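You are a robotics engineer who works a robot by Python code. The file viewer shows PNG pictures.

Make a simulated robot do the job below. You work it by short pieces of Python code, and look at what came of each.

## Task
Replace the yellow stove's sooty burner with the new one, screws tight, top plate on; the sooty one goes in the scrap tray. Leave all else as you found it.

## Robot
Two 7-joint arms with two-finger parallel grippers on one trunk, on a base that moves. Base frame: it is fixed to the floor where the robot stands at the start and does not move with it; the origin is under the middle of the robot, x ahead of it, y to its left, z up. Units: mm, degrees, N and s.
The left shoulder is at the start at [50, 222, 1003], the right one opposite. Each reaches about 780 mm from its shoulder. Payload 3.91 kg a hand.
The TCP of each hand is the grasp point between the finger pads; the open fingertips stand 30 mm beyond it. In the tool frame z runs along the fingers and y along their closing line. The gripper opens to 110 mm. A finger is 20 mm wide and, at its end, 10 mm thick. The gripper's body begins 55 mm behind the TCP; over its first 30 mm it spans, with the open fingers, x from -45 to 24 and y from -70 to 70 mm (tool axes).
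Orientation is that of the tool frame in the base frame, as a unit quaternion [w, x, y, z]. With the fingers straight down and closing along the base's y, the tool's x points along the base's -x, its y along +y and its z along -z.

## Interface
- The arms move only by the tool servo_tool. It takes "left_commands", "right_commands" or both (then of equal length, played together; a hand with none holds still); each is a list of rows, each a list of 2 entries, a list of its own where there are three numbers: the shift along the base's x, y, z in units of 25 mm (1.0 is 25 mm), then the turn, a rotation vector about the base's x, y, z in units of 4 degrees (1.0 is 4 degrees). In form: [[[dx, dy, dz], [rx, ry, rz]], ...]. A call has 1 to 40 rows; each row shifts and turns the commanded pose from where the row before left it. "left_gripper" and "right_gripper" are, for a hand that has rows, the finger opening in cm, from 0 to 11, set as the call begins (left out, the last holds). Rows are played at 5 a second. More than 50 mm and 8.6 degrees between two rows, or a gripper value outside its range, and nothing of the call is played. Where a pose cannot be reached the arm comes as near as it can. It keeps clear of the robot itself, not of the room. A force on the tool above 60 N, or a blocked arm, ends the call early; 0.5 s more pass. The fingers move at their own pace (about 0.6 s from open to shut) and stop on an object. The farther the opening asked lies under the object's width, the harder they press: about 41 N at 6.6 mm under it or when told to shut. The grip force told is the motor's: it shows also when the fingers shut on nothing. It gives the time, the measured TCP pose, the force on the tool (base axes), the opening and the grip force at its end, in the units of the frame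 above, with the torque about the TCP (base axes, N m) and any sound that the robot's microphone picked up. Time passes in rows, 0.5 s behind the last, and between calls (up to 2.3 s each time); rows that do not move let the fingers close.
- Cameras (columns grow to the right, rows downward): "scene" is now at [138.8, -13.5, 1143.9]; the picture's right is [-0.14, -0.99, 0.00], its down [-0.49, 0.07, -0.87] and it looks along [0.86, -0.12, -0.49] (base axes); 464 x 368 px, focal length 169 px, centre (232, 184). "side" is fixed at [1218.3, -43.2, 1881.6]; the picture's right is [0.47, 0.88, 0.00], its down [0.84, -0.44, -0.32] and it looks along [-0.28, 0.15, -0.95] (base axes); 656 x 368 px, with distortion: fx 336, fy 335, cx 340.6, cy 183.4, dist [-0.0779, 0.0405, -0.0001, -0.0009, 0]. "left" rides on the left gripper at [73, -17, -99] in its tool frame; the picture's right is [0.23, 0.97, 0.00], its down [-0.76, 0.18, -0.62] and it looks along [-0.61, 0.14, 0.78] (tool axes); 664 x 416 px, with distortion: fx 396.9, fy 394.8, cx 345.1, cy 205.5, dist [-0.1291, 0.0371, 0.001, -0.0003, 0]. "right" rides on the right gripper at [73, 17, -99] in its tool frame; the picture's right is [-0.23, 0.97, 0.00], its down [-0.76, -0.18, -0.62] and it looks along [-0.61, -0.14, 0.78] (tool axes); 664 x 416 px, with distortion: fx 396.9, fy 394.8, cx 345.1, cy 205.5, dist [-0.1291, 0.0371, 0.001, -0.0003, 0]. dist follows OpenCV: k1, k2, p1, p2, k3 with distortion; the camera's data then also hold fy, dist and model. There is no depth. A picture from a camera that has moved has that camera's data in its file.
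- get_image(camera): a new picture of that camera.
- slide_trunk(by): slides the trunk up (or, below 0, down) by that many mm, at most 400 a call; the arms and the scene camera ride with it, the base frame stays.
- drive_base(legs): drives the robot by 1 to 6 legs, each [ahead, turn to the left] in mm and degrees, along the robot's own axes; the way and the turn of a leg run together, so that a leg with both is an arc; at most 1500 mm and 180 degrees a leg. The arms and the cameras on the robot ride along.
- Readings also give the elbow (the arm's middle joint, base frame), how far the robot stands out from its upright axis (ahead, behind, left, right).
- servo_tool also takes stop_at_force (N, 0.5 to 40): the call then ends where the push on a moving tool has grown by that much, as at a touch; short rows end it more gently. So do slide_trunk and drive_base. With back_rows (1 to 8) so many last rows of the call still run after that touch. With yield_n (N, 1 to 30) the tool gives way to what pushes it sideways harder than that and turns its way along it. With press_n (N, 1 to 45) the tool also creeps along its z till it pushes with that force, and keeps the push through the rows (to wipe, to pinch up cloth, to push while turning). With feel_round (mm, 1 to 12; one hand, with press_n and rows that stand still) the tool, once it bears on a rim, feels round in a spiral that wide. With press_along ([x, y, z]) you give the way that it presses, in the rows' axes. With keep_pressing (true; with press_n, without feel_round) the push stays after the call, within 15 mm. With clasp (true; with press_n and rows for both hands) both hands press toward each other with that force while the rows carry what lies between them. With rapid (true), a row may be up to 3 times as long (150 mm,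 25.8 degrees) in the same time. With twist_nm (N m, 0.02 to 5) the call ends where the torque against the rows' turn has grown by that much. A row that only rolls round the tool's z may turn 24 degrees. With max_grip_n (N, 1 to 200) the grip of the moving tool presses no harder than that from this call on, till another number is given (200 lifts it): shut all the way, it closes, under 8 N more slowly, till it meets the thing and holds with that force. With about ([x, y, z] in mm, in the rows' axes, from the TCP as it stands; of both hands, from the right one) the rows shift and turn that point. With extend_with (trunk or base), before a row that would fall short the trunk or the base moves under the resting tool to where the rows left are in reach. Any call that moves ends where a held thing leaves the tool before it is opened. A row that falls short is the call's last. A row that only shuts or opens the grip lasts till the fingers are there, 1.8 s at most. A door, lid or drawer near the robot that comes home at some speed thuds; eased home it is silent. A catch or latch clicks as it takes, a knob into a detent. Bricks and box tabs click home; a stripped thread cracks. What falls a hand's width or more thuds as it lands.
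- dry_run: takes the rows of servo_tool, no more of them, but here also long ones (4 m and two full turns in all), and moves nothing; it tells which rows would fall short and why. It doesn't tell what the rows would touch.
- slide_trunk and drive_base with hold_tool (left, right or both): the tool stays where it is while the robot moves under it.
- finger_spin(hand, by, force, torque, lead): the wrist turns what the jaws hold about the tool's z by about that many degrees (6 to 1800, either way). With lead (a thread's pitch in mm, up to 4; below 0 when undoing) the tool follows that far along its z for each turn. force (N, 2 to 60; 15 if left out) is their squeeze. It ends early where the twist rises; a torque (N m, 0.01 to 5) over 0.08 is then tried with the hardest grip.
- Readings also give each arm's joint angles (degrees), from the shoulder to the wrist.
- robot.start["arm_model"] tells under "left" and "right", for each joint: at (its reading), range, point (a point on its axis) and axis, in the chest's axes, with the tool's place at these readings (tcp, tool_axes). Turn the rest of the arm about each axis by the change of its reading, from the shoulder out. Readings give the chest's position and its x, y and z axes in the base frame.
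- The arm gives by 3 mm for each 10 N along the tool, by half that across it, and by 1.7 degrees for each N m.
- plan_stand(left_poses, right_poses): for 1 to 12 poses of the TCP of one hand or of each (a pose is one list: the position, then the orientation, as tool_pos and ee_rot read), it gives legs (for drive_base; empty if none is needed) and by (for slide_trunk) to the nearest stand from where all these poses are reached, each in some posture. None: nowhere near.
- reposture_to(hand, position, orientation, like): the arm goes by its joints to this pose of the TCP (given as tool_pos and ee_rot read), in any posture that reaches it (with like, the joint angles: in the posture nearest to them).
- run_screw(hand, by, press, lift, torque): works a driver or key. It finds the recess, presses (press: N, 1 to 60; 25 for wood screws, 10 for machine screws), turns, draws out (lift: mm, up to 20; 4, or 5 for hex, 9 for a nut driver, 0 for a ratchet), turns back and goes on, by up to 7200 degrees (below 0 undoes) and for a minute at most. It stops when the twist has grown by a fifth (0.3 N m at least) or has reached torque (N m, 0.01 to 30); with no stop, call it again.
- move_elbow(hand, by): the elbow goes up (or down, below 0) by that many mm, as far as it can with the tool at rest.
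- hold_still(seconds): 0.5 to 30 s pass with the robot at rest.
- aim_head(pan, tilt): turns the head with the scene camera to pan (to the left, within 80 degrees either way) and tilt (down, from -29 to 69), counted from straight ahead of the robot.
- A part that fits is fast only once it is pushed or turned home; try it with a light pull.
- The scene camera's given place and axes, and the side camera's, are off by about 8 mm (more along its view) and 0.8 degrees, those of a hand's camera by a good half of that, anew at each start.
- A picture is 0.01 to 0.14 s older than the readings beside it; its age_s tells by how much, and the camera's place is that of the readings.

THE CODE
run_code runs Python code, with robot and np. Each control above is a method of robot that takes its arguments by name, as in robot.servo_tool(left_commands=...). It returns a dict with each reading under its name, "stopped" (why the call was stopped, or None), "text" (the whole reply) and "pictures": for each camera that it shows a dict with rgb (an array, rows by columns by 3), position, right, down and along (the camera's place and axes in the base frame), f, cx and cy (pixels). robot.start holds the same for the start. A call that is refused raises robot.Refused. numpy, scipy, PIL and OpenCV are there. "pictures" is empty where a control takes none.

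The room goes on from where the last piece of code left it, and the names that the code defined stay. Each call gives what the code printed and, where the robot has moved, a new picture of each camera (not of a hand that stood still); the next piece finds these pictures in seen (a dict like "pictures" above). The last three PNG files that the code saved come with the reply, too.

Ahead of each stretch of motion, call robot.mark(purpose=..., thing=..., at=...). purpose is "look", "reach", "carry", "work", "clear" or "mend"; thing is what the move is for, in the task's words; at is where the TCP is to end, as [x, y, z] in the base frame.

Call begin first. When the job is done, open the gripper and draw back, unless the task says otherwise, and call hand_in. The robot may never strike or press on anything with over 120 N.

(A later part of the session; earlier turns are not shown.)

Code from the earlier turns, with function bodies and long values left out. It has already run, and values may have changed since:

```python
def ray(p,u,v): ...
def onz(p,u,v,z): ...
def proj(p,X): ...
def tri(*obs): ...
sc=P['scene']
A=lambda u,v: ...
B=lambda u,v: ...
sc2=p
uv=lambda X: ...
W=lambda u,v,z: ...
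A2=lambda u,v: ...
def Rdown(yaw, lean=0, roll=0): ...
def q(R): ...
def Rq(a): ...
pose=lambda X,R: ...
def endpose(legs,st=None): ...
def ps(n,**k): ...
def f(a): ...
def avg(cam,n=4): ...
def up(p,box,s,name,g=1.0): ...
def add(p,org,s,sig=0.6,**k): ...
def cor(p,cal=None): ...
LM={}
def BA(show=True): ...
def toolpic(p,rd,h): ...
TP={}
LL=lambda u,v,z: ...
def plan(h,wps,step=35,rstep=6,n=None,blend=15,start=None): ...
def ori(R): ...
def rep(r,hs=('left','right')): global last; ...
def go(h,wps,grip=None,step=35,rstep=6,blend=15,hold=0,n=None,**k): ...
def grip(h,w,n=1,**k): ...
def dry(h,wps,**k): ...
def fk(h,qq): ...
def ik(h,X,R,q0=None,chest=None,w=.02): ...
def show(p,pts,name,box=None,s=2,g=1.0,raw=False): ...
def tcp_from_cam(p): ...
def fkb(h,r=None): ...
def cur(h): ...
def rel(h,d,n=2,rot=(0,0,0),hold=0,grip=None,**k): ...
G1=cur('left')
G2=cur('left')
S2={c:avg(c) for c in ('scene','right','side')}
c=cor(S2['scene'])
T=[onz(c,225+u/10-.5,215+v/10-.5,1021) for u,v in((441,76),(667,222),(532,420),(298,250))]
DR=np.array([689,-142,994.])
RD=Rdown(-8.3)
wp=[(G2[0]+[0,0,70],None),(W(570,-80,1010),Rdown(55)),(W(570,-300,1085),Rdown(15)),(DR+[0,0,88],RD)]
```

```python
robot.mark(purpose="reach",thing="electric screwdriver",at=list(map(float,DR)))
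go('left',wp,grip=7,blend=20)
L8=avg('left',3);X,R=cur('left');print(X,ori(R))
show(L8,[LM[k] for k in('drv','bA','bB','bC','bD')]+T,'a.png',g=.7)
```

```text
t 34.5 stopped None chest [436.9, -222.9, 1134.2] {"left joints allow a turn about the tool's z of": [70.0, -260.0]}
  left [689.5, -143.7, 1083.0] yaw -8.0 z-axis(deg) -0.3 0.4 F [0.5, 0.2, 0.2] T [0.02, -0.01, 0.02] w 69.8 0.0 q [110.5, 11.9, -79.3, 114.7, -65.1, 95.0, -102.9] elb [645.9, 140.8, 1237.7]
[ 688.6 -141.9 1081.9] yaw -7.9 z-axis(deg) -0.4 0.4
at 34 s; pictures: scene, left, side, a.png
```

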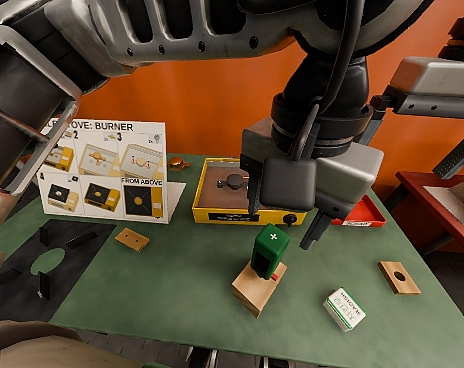

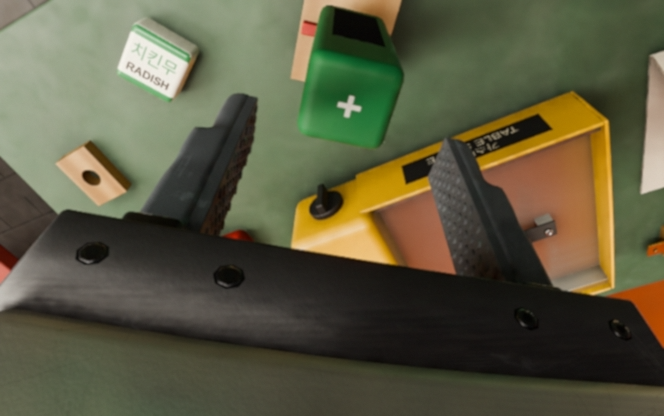

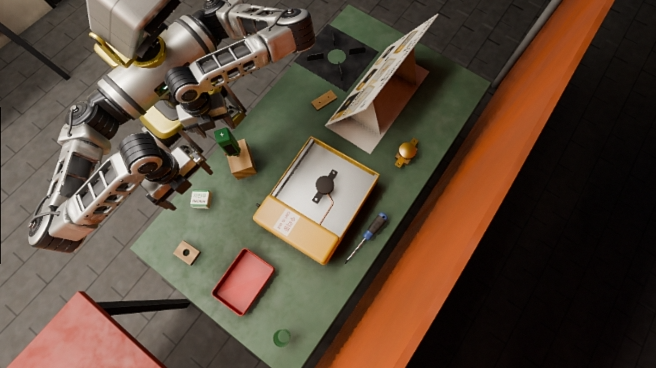

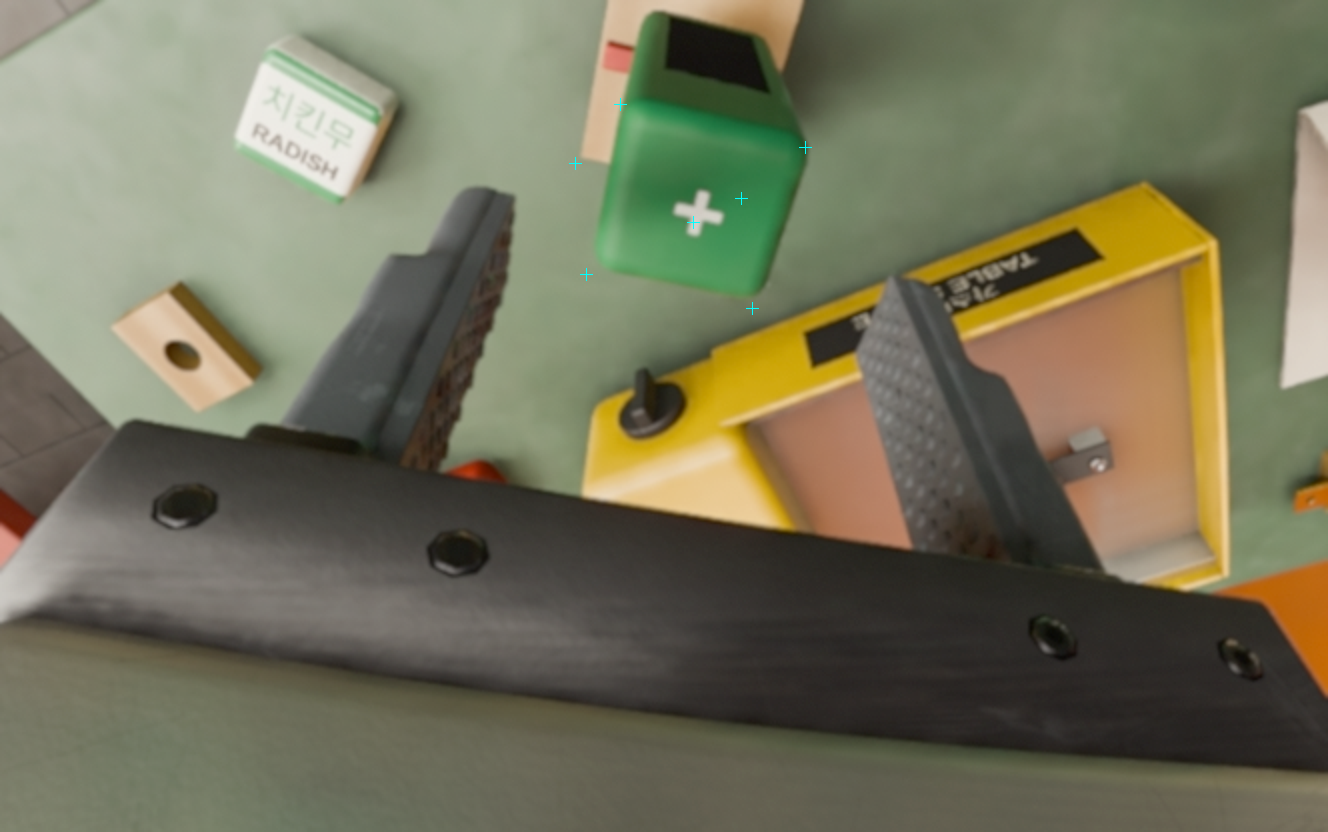

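```python
add(L8,(0,0),2,1.0,drv=(699,213),bC=(581,158),hb=(183,355),sFL=(1218,239),sFLb=(1145,181),sBL=(1229,576),pF=(1298,108),pB=(1281,389),e2=(1311,502),sc1=(1099,465),nRb=(805,333),nRt=(813,368),nLb=(1077,228),nLt=(1104,257))
BA()
c=cor(L8)
E=[onz(c,u/2-.5,v/2-.5,LM['drv'][2]-2) for u,v in((612,272),(750,296),(766,285),(804,165),(620,120),(596,240))];print(E)
print([np.degrees(np.arctan2(*(E[i+1]-E[i])[1::-1])) for i in(0,2,4)])
```

```text
sFL [742.1 103.1 874.8] uv [ 708.  -245.1] +- [0.6 0.6 1. ]
sBL [967.1 234.3 875. ] uv [ 968.1 -230.3] +- [1.2 1.2 1.1]
sFLb [742.6 103.7 803.4] uv [ 708.8 -244.7] +- [1.1 1.5 3.1]
pF [695.2 174.7 800.9] uv [ 698.7 -159.9] +- [1.  1.2 1.7]
pB [867.6 262.5 800.9] uv [ 892.2 -160. ] +- [1.2 1.4 1.8]
h1 [599.3 239.8 809.5] uv [642.8 -58.4] +- [1.  0.8 1.1]
h2 [605.2 199.8 809.5] uv [629.9 -96.8] +- [1.  0.8 1.1]
old [914.2  63.8 877.6] uv [ 843.5 -358.1] +- [1.4 1.  2.2]
new [925.7 370.9 835.4] uv [993.2 -89.8] +- [1.5 2.1 2.6]
drv [ 687.6 -140.7 1023.5] uv [ 548.8 -437.5] +- [0.7 0.4 1.4]
lBL [976.1 -47.5 891.4] uv [ 848.2 -485.5] +- [1.3 1.1 1.4]
lBR [1011.2 -108.3  891.4] uv [ 851.8 -555.6] +- [1.4 1.  1.4]
lFL [931.  -74.4 891.4] uv [ 795.8 -488.9] +- [1.6 1.3 1.4]
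lFR [ 967.4 -133.7  891.4] uv [ 801.3 -558.3] +- [1.2 0.9 1.4]
nRt [839.7 -65.2 856.5] uv [ 718.5 -439.3] +- [1.  0.7 1.4]
nLt [764.7  64.1 856.5] uv [ 710.4 -290. ] +- [0.9 0.9 1.4]
nRb [839.  -64.9 824.4] uv [ 718.1 -438.7] +- [1.1 0.8 1.7]
nLb [764.6  64.  824.4] uv [ 710.3 -290.1] +- [1.  1.  1.7]
e2 [949.5 326.1 818.7] uv [ 994.  -140.5] +- [1.6 1.9 2.4]
pT [ 831.4  246.  1061.4] uv [ 852.4 -158.2] +- [1.6 1.8 2. ]
fFLi [870.5  78.1 892.1] uv [ 811.  -325.6] +- [1.4 1.  2.9]
hb [ 888.2 -421.5  811.2] uv [ 600.1 -778.8] +- [1.4 1.4 2.3]
bA [640.9 -96.2 867.1] uv [ 527.4 -376.7] +- [1.  0.9 1.9]
bB [ 630.2 -165.8  867.1] uv [ 486.2 -433.9] +- [1.3 1.  2.6]
bC [ 735.8 -181.6  866.5] uv [ 573.2 -495.9] +- [1.  0.7 2. ]
bD [ 746.8 -112.   865.3] uv [ 614.6 -438.8] +- [1.7 1.3 2.4]
sc1 [887.7 110.2 863.6] uv [ 841.  -304.8] +- [1.3 1.2 1.8]
sc2 [940.2  20.7 861.4] uv [ 847.1 -408.4] +- [1.5 1.3 2.7]
scene [-4.31, 8.0, -4.79, -0.55, 0.17, 0.08] [1.09, 1.29, 1.06, 0.15, 0.12, 0.12]
side [2.23, 1.74, 2.11, -0.66, 0.16, 0.4] [4.01, 3.79, 2.8, 0.2, 0.2, 0.15]
left [-2.11, 3.56, -0.94, 0.06, 0.33, 0.42] [0.41, 0.43, 0.51, 0.13, 0.11, 0.08]
right [1.18, 0.69, 12.39, -0.48, 0.31, 0.34] [0.5, 0.51, 0.46, 0.18, 0.16, 0.13]
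  big pF left [ 691.7  -12.9 1258.2] [-0.4 -1.7]
  big h1 scene [ 138.8  -13.5 1143.9] [-1.2  0.9]
  big h2 scene [ 138.8  -13.5 1143.9] [-1.  1.]
  big fFLi scene [ 551.6 -159.2 1253.7] [0.3 1.6]
  big tB left [ 73. -17. -99.] [-0.2 -2.5]
[array([ 704.4, -159.2, 1021.5]), array([ 708.2, -126.7, 1021.5]), array([ 705. , -123.4, 1021.5]), array([ 675.3, -119.4, 1021.5]), array([ 668.9, -158.7, 1021.5]), array([ 696.6, -163. , 1021.5])]
[np.float64(83.29758599005228), np.float64(172.41227083705598), np.float64(-8.83269922238572)]
at 34 s; pictures: none, as the robot has not moved
```

```python
DR=np.array([687.6,-140.5,994.]);RD=Rdown(-8.2)
go('left',[(DR,RD)],step=20)
L9=avg('left',3);X,R=cur('left');print(X,ori(R))
show(L9,[LM[k] for k in('drv','bA','bB','bC','bD')],'a.png',g=.7)
```

```text
t 36.1 stopped None chest [436.9, -222.9, 1134.6] {"left joints allow a turn about the tool's z of": [70.0, -310.0]}
  left [686.7, -140.7, 993.9] yaw -8.3 z-axis(deg) -0.1 -0.1 F [-0.7, 0.3, -0.5] T [0.02, 0.03, -0.04] w 69.8 0.1 q [102.3, 12.6, -89.4, 121.9, -78.0, 86.4, -100.0] elb [659.2, 149.4, 1197.0]
[ 686.5 -140.7  993.9] yaw -8.3 z-axis(deg) -0.1 -0.2
at 36 s; pictures: scene, left, side, a.png
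```

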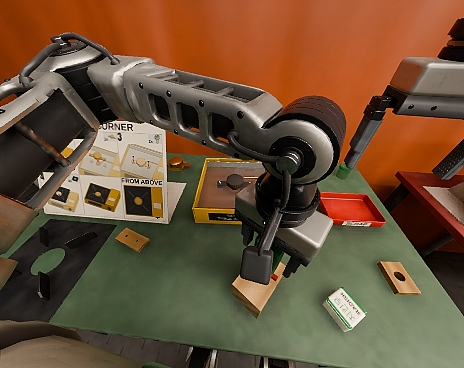

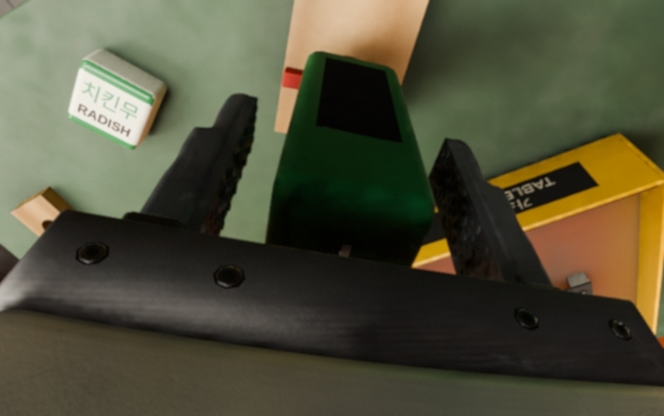

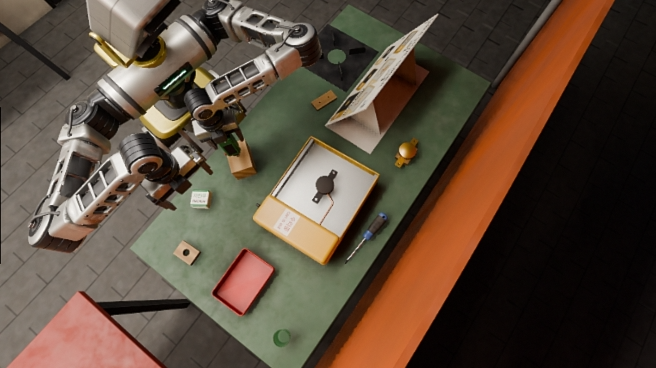

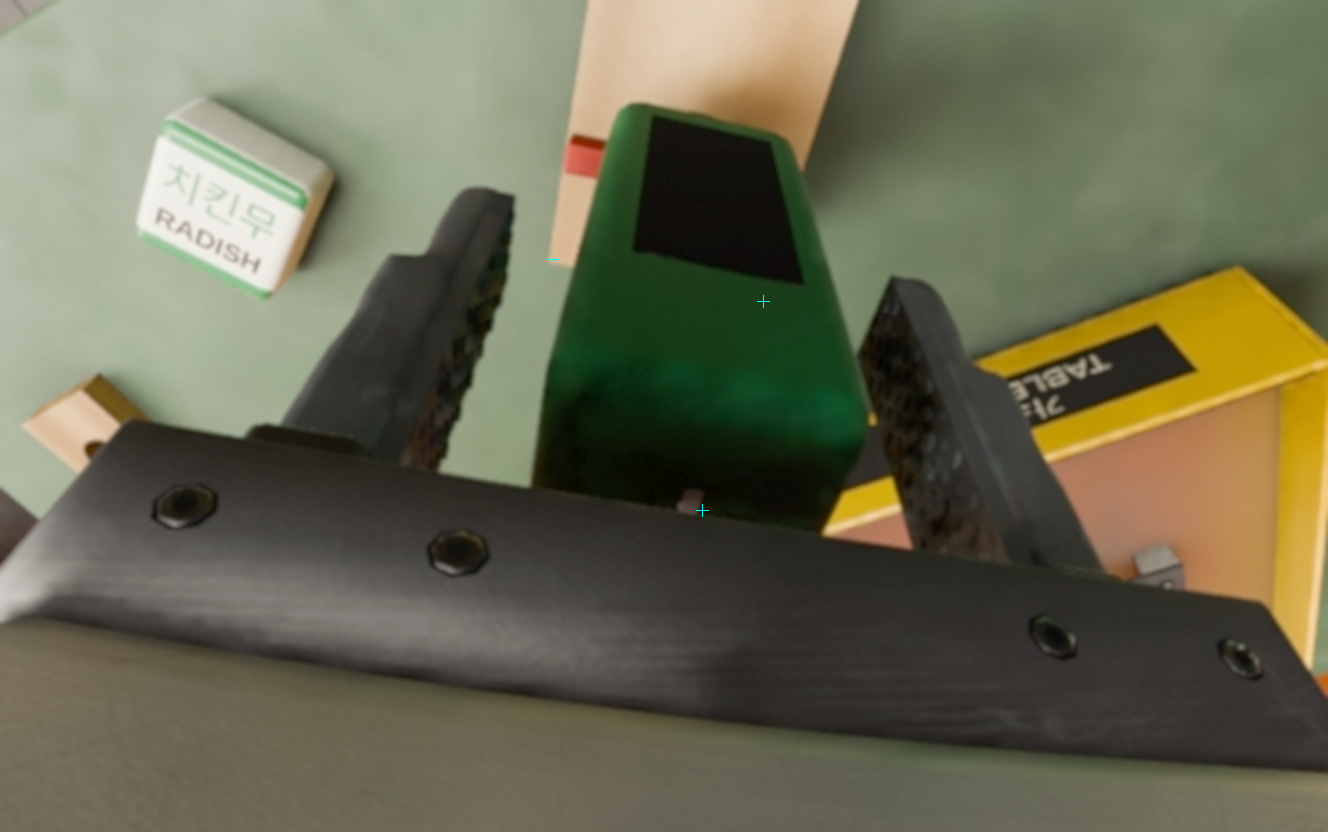

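```python
rel('left',[1.5,-.4,0],1,hold=3,grip=0)
GD=cur('left');print(GD[0],ori(GD[1]));L10=avg('left',3)
robot.mark(purpose="carry",thing="electric screwdriver",at=[888,110,1060])
go('left',[(GD[0]+[0,0,92],None)],step=16)
X,R=cur('left');print(X,ori(R))
S3={c:avg(c,3) for c in ('scene','left','side')}
up(S3['left'],(260,0,440,140),7,'a.png',.7)
up(S3['scene'],(225,215,300,322),10,'b.png',.7)
up(S3['side'],(195,100,265,185),14,'c.png',.7)
```

```text
t 37.8 stopped None chest [437.0, -223.0, 1134.6] {'left_mean force': [0.14, -0.16, -0.19], 'right_mean force': [0.08, -0.16, 0.13], "left joints allow a turn about the tool's z of": [70.0, -310.0]}
  left [688.4, -140.6, 994.5] yaw -8.4 z-axis(deg) -0.1 -0.2 F [0.2, 1.1, -0.6] T [0.02, 0.02, -0.01] w 42.1 41.2 q [102.3, 12.7, -89.2, 121.8, -78.0, 86.4, -100.2] elb [659.2, 149.4, 1197.0]
[ 687.7 -140.4  995.1] yaw -8.4 z-axis(deg) 0.0 -0.3
t 40.4 stopped None chest [437.0, -222.9, 1134.6] {"left joints allow a turn about the tool's z of": [70.0, -250.0]}
  left [688.8, -140.7, 1086.3] yaw -8.4 z-axis(deg) -0.0 -0.3 F [0.8, 0.4, -3.5] T [-0.03, -0.02, 0.02] w 42.1 40.7 q [110.2, 12.7, -78.1, 115.3, -65.1, 95.3, -103.0] elb [645.4, 140.8, 1236.8]
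[ 689.2 -141.3 1086. ] yaw -8.3 z-axis(deg) 0.1 -0.3
at 40 s; pictures: scene, left, side, a.png, b.png, c.png
```

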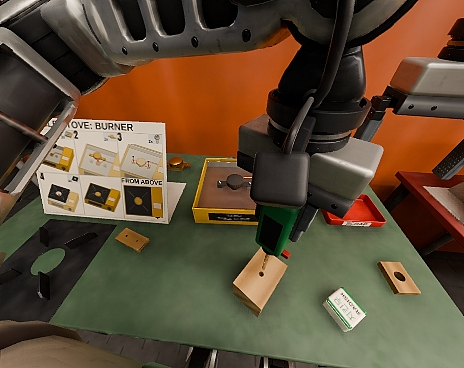

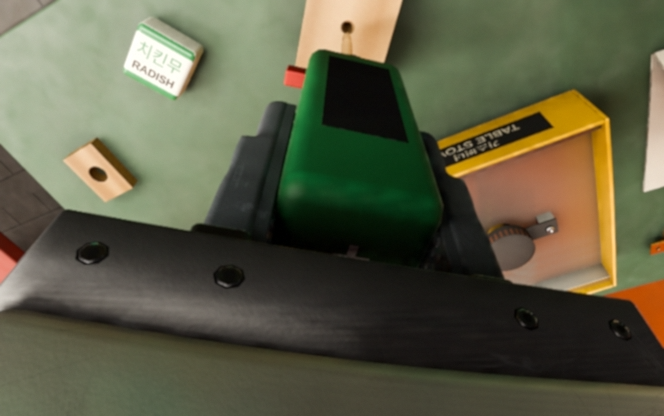

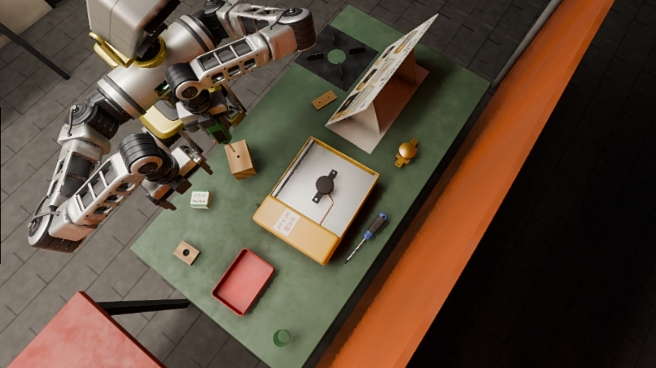

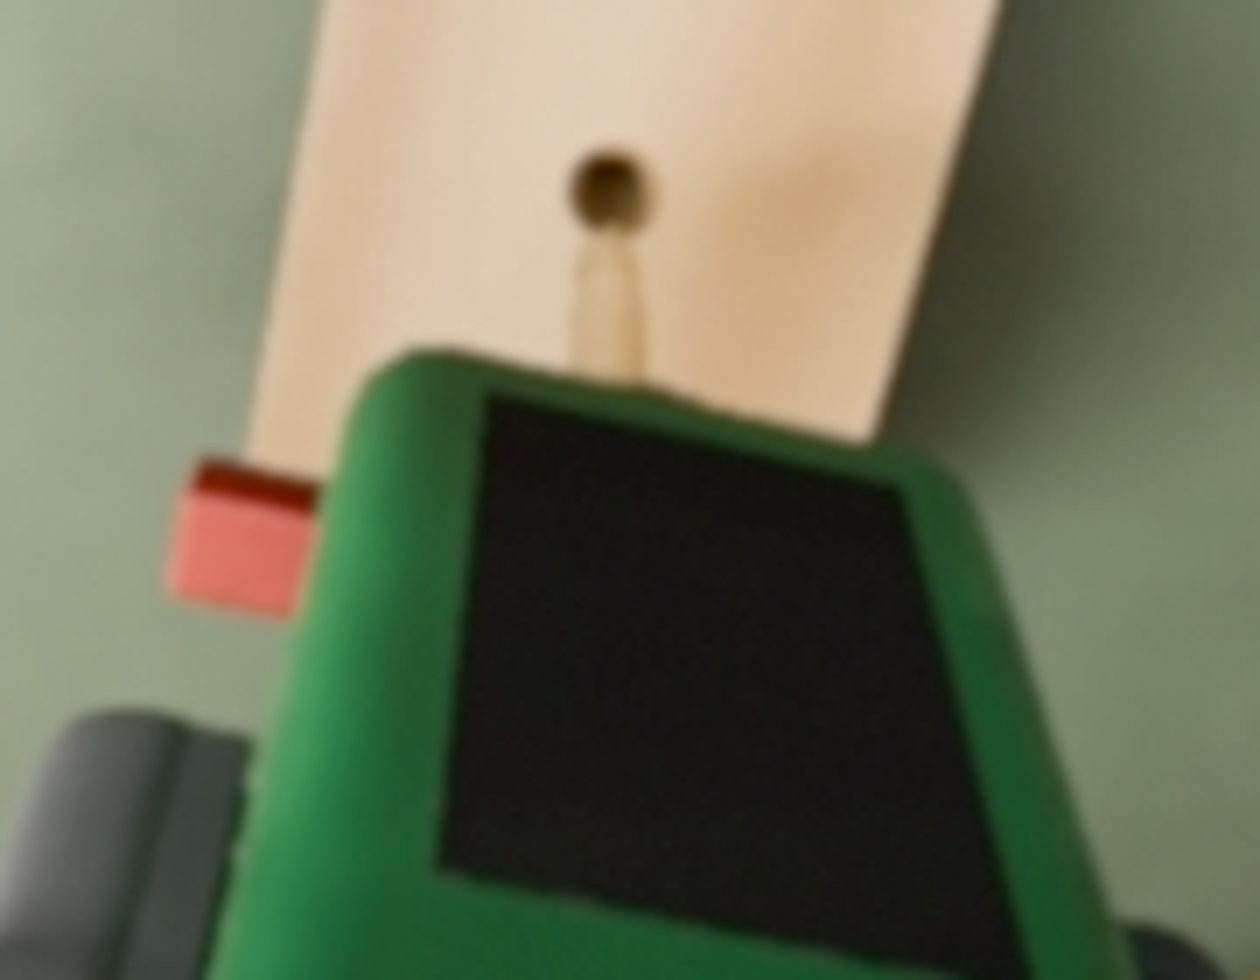

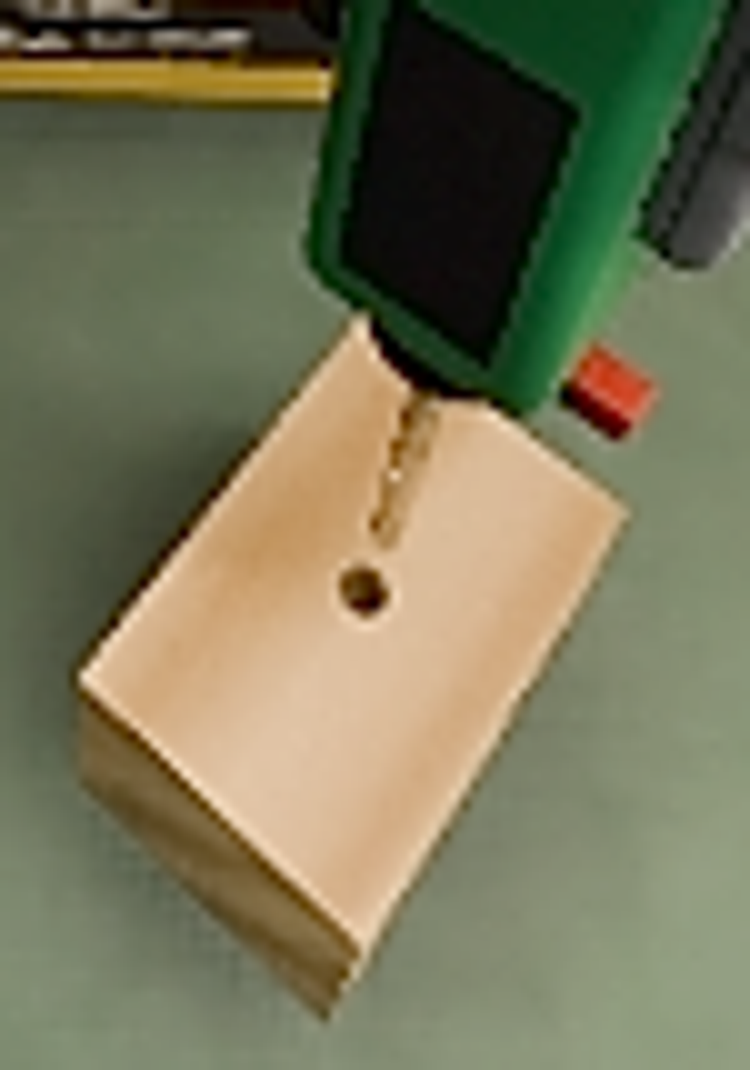

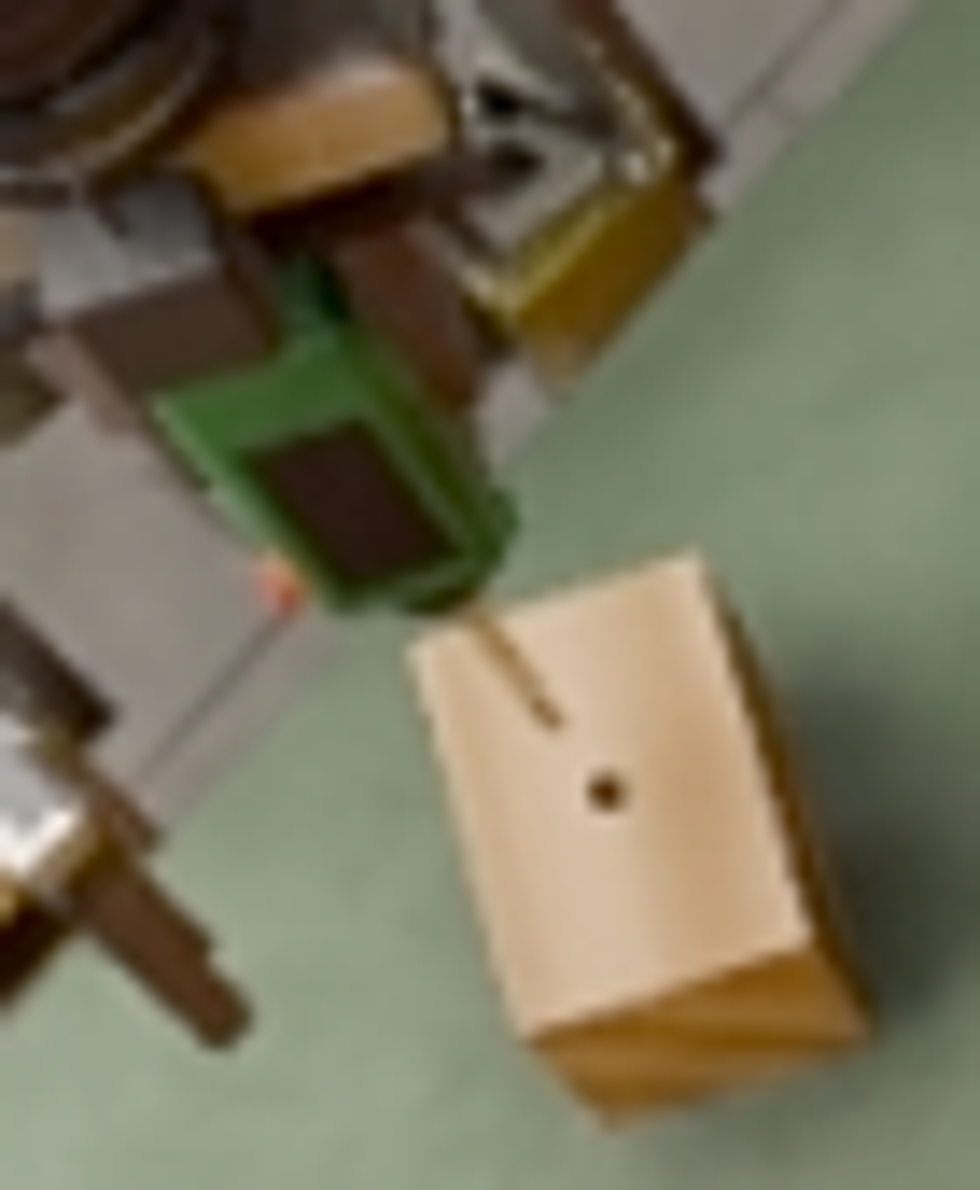

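```python
add(S3['left'],(260,0),7,.6,hole=(612,190),tip3=(612,220))
add(S3['scene'],(225,215),10,.5,hole=(365,592),tip3=(381,548))
add(S3['side'],(195,100),14,.4,hole=(606,792),tip3=(559,729))
BA(['hole','tip3'])
X3,R3=cur('left');TIP=R3.inv().apply(LM['tip3']-X3);print(TIP)
TIPpx=np.array([260+612/7-.5,220/7-.5])
o,d=ray(cor(TP['left']),*TIPpx)
for z in(180,185,190,195): print(o+d*(z-o[2])/d[2])
```

```text
hole [ 693.1 -139.9  867.1] uv [ 554.  -439.3] +- [0.8 0.5 2.3]
tip3 [ 689.  -140.5  897.7] uv [ 550.1 -438. ] +- [0.7 0.5 2.1]
scene [-3.99, 7.84, -4.51, -0.57, 0.15, 0.05] [1.07, 1.29, 0.99, 0.15, 0.12, 0.12]
side [2.07, 1.52, 2.34, -0.68, 0.16, 0.37] [3.99, 3.78, 2.71, 0.2, 0.2, 0.14]
left [-2.05, 3.63, -0.96, 0.09, 0.31, 0.42] [0.41, 0.43, 0.51, 0.13, 0.11, 0.08]
right [1.19, 0.68, 12.38, -0.49, 0.31, 0.32] [0.5, 0.51, 0.46, 0.18, 0.16, 0.13]
  big pF left [ 691.7  -12.9 1258.2] [-0.4 -1.7]
  big h1 scene [ 138.8  -13.5 1143.9] [-1.3  0.9]
  big h2 scene [ 138.8  -13.5 1143.9] [-1.  1.]
  big fFLi scene [ 551.6 -159.2 1253.7] [0.3 1.6]
  big tB left [ 73. -17. -99.] [-0.2 -2.5]
[  0.7   1.6 188.3]
[  2.7   0.9 180. ]
[  1.5   1.3 185. ]
[  0.3   1.6 190. ]
[ -0.9   2.  195. ]
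at 40 s; pictures: none, as the robot has not moved
```

```python
TIP=np.array([0.3,1.6,190.]);RS=Rdown(30)
def tcpfor(X,R=None): return np.array(X)-(R or RS).apply(TIP)
def tip():
    X,R=cur('left');return X+R.apply(TIP)
go('left',[(tcpfor(LM['sc1']+[-40,-50,45]),RS),(tcpfor(LM['sc1']+[0,0,22]),RS)],step=30)
print(tip())
S4={c:avg(c,3) for c in ('scene','left','side')}
show(S4['left'],[LM['sc1'],LM['sc2'],LM['old']],'a.png',(180,0,420,120),6,.8)
show(S4['scene'],[LM['sc1'],LM['sc2'],tip()],'b.png',(195,120,275,200),12,.8)
```

```text
t 43.4 stopped None chest [437.6, -222.0, 1134.6] {"left joints allow a turn about the tool's z of": [40.0, -310.0]}
  left [887.0, 110.3, 1077.4] yaw 29.7 z-axis(deg) 0.1 0.0 F [0.0, 0.7, -2.6] T [0.0, 0.04, 0.0] w 42.1 41.3 q [104.9, 25.0, -89.5, 66.7, -80.2, 101.5, -128.1] elb [618.7, 196.6, 1204.6]
[886.6 111.2 887.5]
at 43 s; pictures: scene, left, side, a.png, b.png
```

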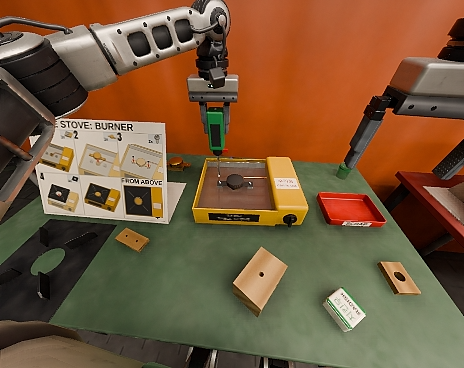

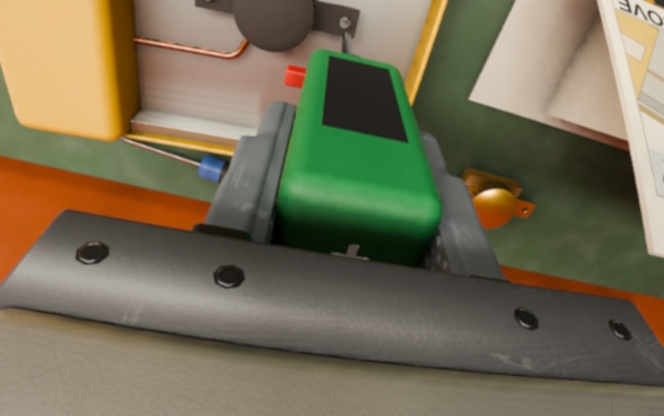

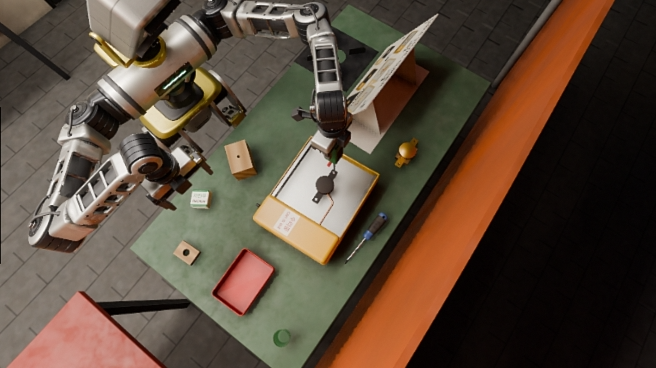

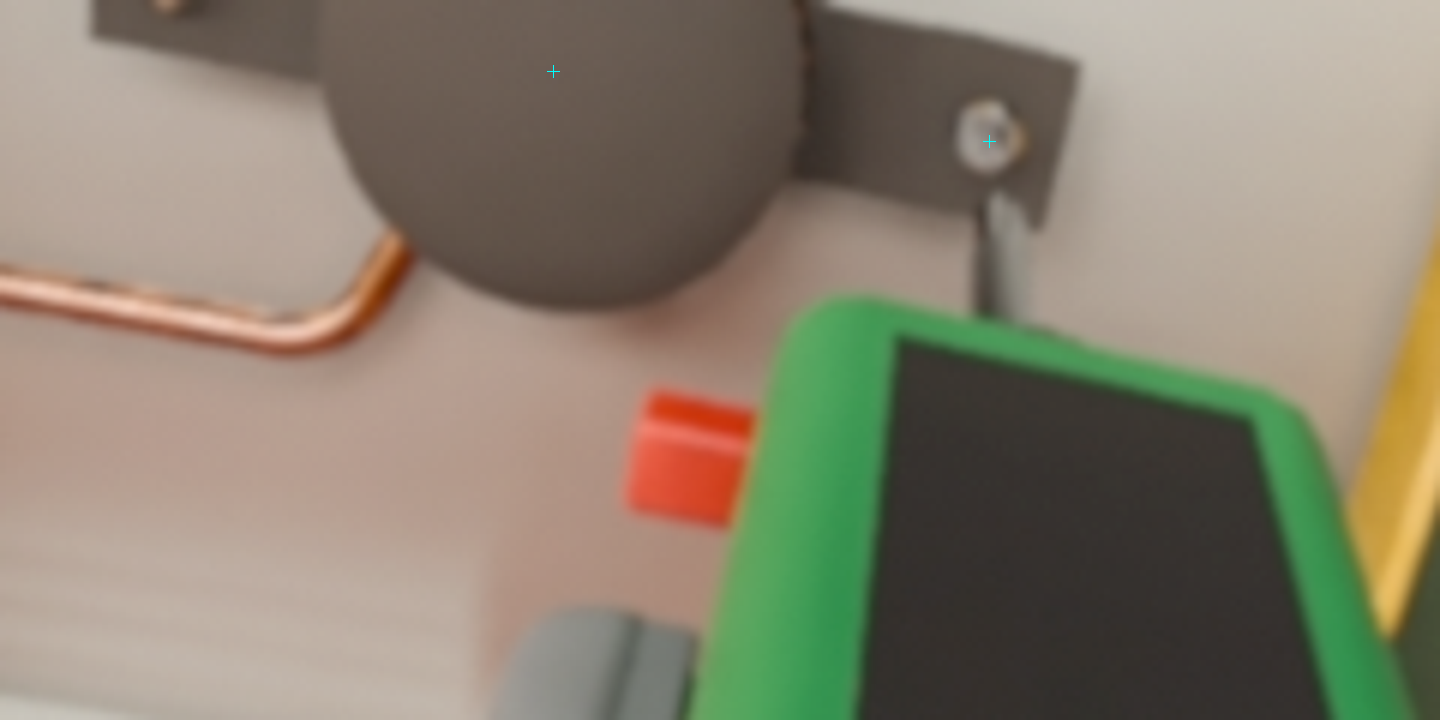

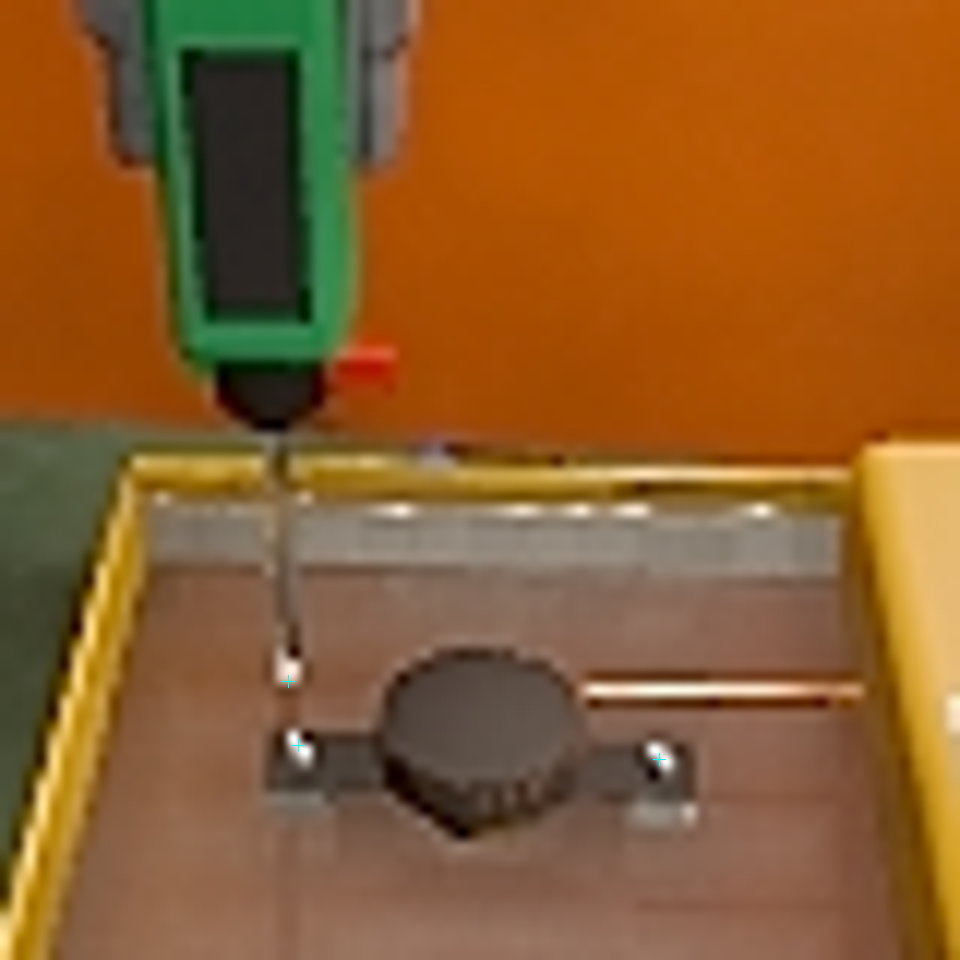

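```python
add(S4['left'],(180,0),6,.5,sc1=(990,137))
add(S4['left'],(0,0),1,1,pB=(469,98),e1=(526,210.5))
BA(['sc1','sc2','e1','e2'])
o,d=ray(cor(TP['left']),345.8,31.0);TIP=o+d*(190-o[2])/d[2];print(TIP)
robot.mark(purpose="work",thing="left burner screw",at=list(map(float,tcpfor(LM['sc1']))))
go('left',[(tcpfor(LM['sc1']+[0,0,6]),RS)],step=10)
print(tip(),LM['sc1'])
def look(name='a.png',pts=(),box=(296,0,396,70),s=12,g=.8,n=4):
    p=avg('left',n);show(p,pts,name,box,s,g);return p
L11=look(pts=[LM['sc1'],tip()])
```

```text
e1 [901.6 419.2 820.3] uv [993.6 -35.8] +- [1.3 3.1 3.7]
e2 [948.7 325.7 818.9] uv [ 993.1 -140.5] +- [1.5 1.9 2.4]
sc1 [887.  109.8 863.9] uv [ 840.2 -304.9] +- [0.6 0.5 1.7]
sc2 [939.8  20.7 861.7] uv [ 846.8 -408.3] +- [1.4 1.3 2.7]
scene [-3.97, 7.78, -4.65, -0.57, 0.14, 0.04] [1.06, 1.29, 0.98, 0.15, 0.12, 0.12]
side [1.21, 1.54, 3.0, -0.64, 0.2, 0.29] [3.87, 3.76, 2.59, 0.2, 0.2, 0.13]
left [-2.15, 3.73, -0.91, 0.12, 0.34, 0.41] [0.4, 0.43, 0.51, 0.13, 0.1, 0.08]
right [1.06, 0.73, 12.39, -0.46, 0.36, 0.32] [0.5, 0.5, 0.46, 0.18, 0.16, 0.13]
  big pF left [ 691.7  -12.9 1258.2] [-0.4 -1.8]
  big h1 scene [ 138.8  -13.5 1143.9] [-1.2  0.9]
  big h2 scene [ 138.8  -13.5 1143.9] [-0.9  1. ]
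  big fFLi scene [ 551.6 -159.2 1253.7] [0.3 1.6]
  big tB left [ 73. -17. -99.] [-0.2 -2.5]
[  0.1   0.9 190. ]
t 44.5 stopped None chest [437.5, -222.0, 1134.6] {"left joints allow a turn about the tool's z of": [40.0, -300.0]}
  left [886.9, 109.7, 1060.6] yaw 29.8 z-axis(deg) 0.0 0.0 F [-0.7, -0.2, -3.2] T [0.02, -0.03, 0.03] w 42.1 40.5 q [103.2, 25.6, -89.9, 68.6, -81.0, 99.7, -127.0] elb [619.9, 201.7, 1197.4]
[886.1 108.2 869.8] [887.  109.8 863.9]
at 45 s; pictures: scene, left, side, a.png
```

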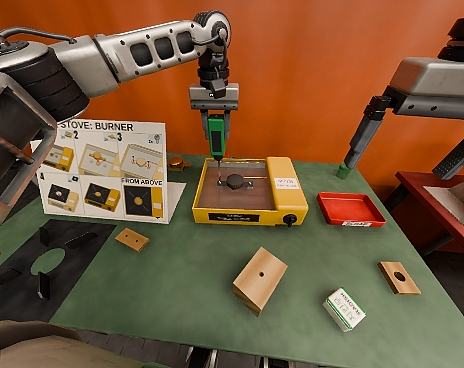

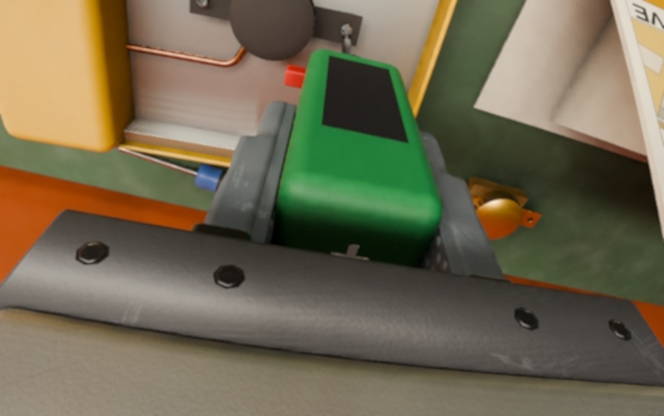

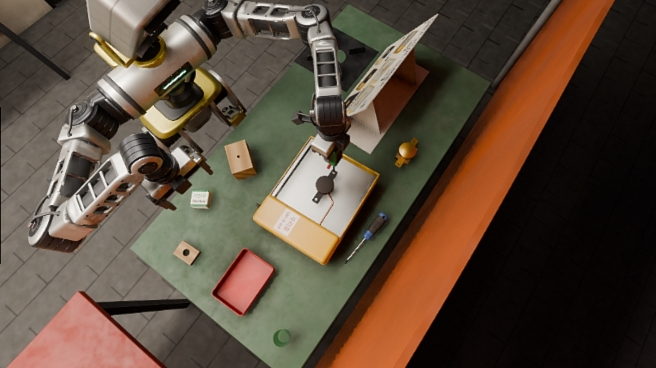

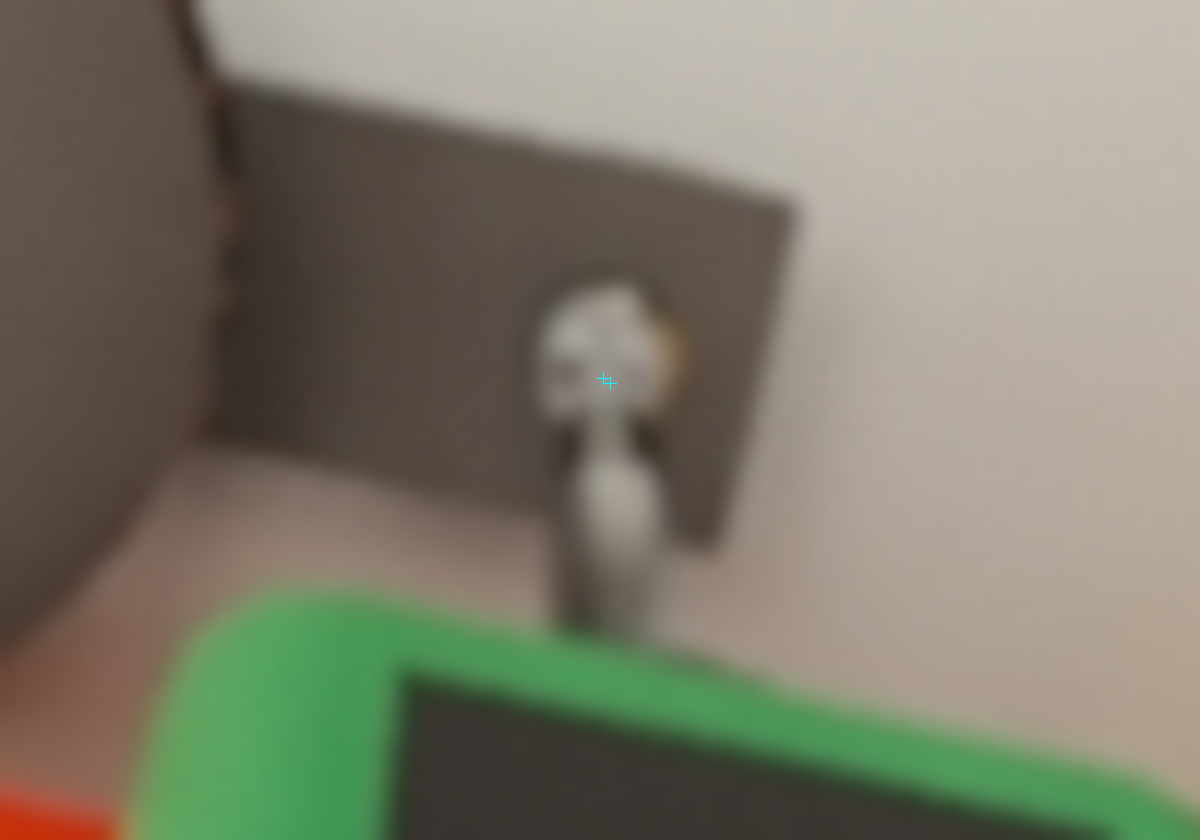

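```python
r=robot.run_screw(hand='left',by=-3600,press=15,lift=4);print(r['text']);last=r
print(tip())
L12=look(pts=[tip()])
up(avg('scene'),(195,120,275,200),12,'b.png',.8)
```

```text
time_s: 60.5
left_tool_pos: [885.7, 108.0, 1051.8]
left_ee_rot: [0.002, -0.28, 0.96, -0.001]
left_ft_force: [-0.5, 0.4, -5.6]
left_torque: [-0.03, 0.0, 0.11]
left_gripper_width: 42.1
left_grip_force: 41.1
left_joint angles: [102.4, 26.4, -89.8, 70.3, -81.5, 98.8, -123.3]
left_elbow: [616.0, 203.9, 1197.9]
right_tool_pos: [839.3, -255.5, 1132.0]
right_ee_rot: [-0.001, -0.179, 0.984, 0.001]
right_ft_force: [0.0, -0.4, 0.2]
right_torque: [0.0, -0.01, -0.02]
right_gripper_width: 109.9
right_grip_force: 0.0
right_joint angles: [103.0, 43.4, -68.1, 109.7, -68.9, 115.0, -107.0]
right_elbow: [837.1, -513.8, 1198.1]
trunk travel left (down, up): [-377.0, 106.0]
robot x, y, heading: [436.6, -221.4, 20.4]
stands out: [584.0, 293.0, 399.0, 481.0]
chest position: [437.6, -221.9, 1134.5]
chest axes: [[0.9361, 0.3517, -0.0005], [-0.3517, 0.9361, -0.0001], [0.0004, 0.0003, 1.0]]
head pan, tilt: [12.0, 41.9]
heard: click, click
turned: 0.0
stopped: the twist has grown
[885.6 107.6 861. ]
at 61 s; pictures: scene, left, side, a.png, b.png
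```

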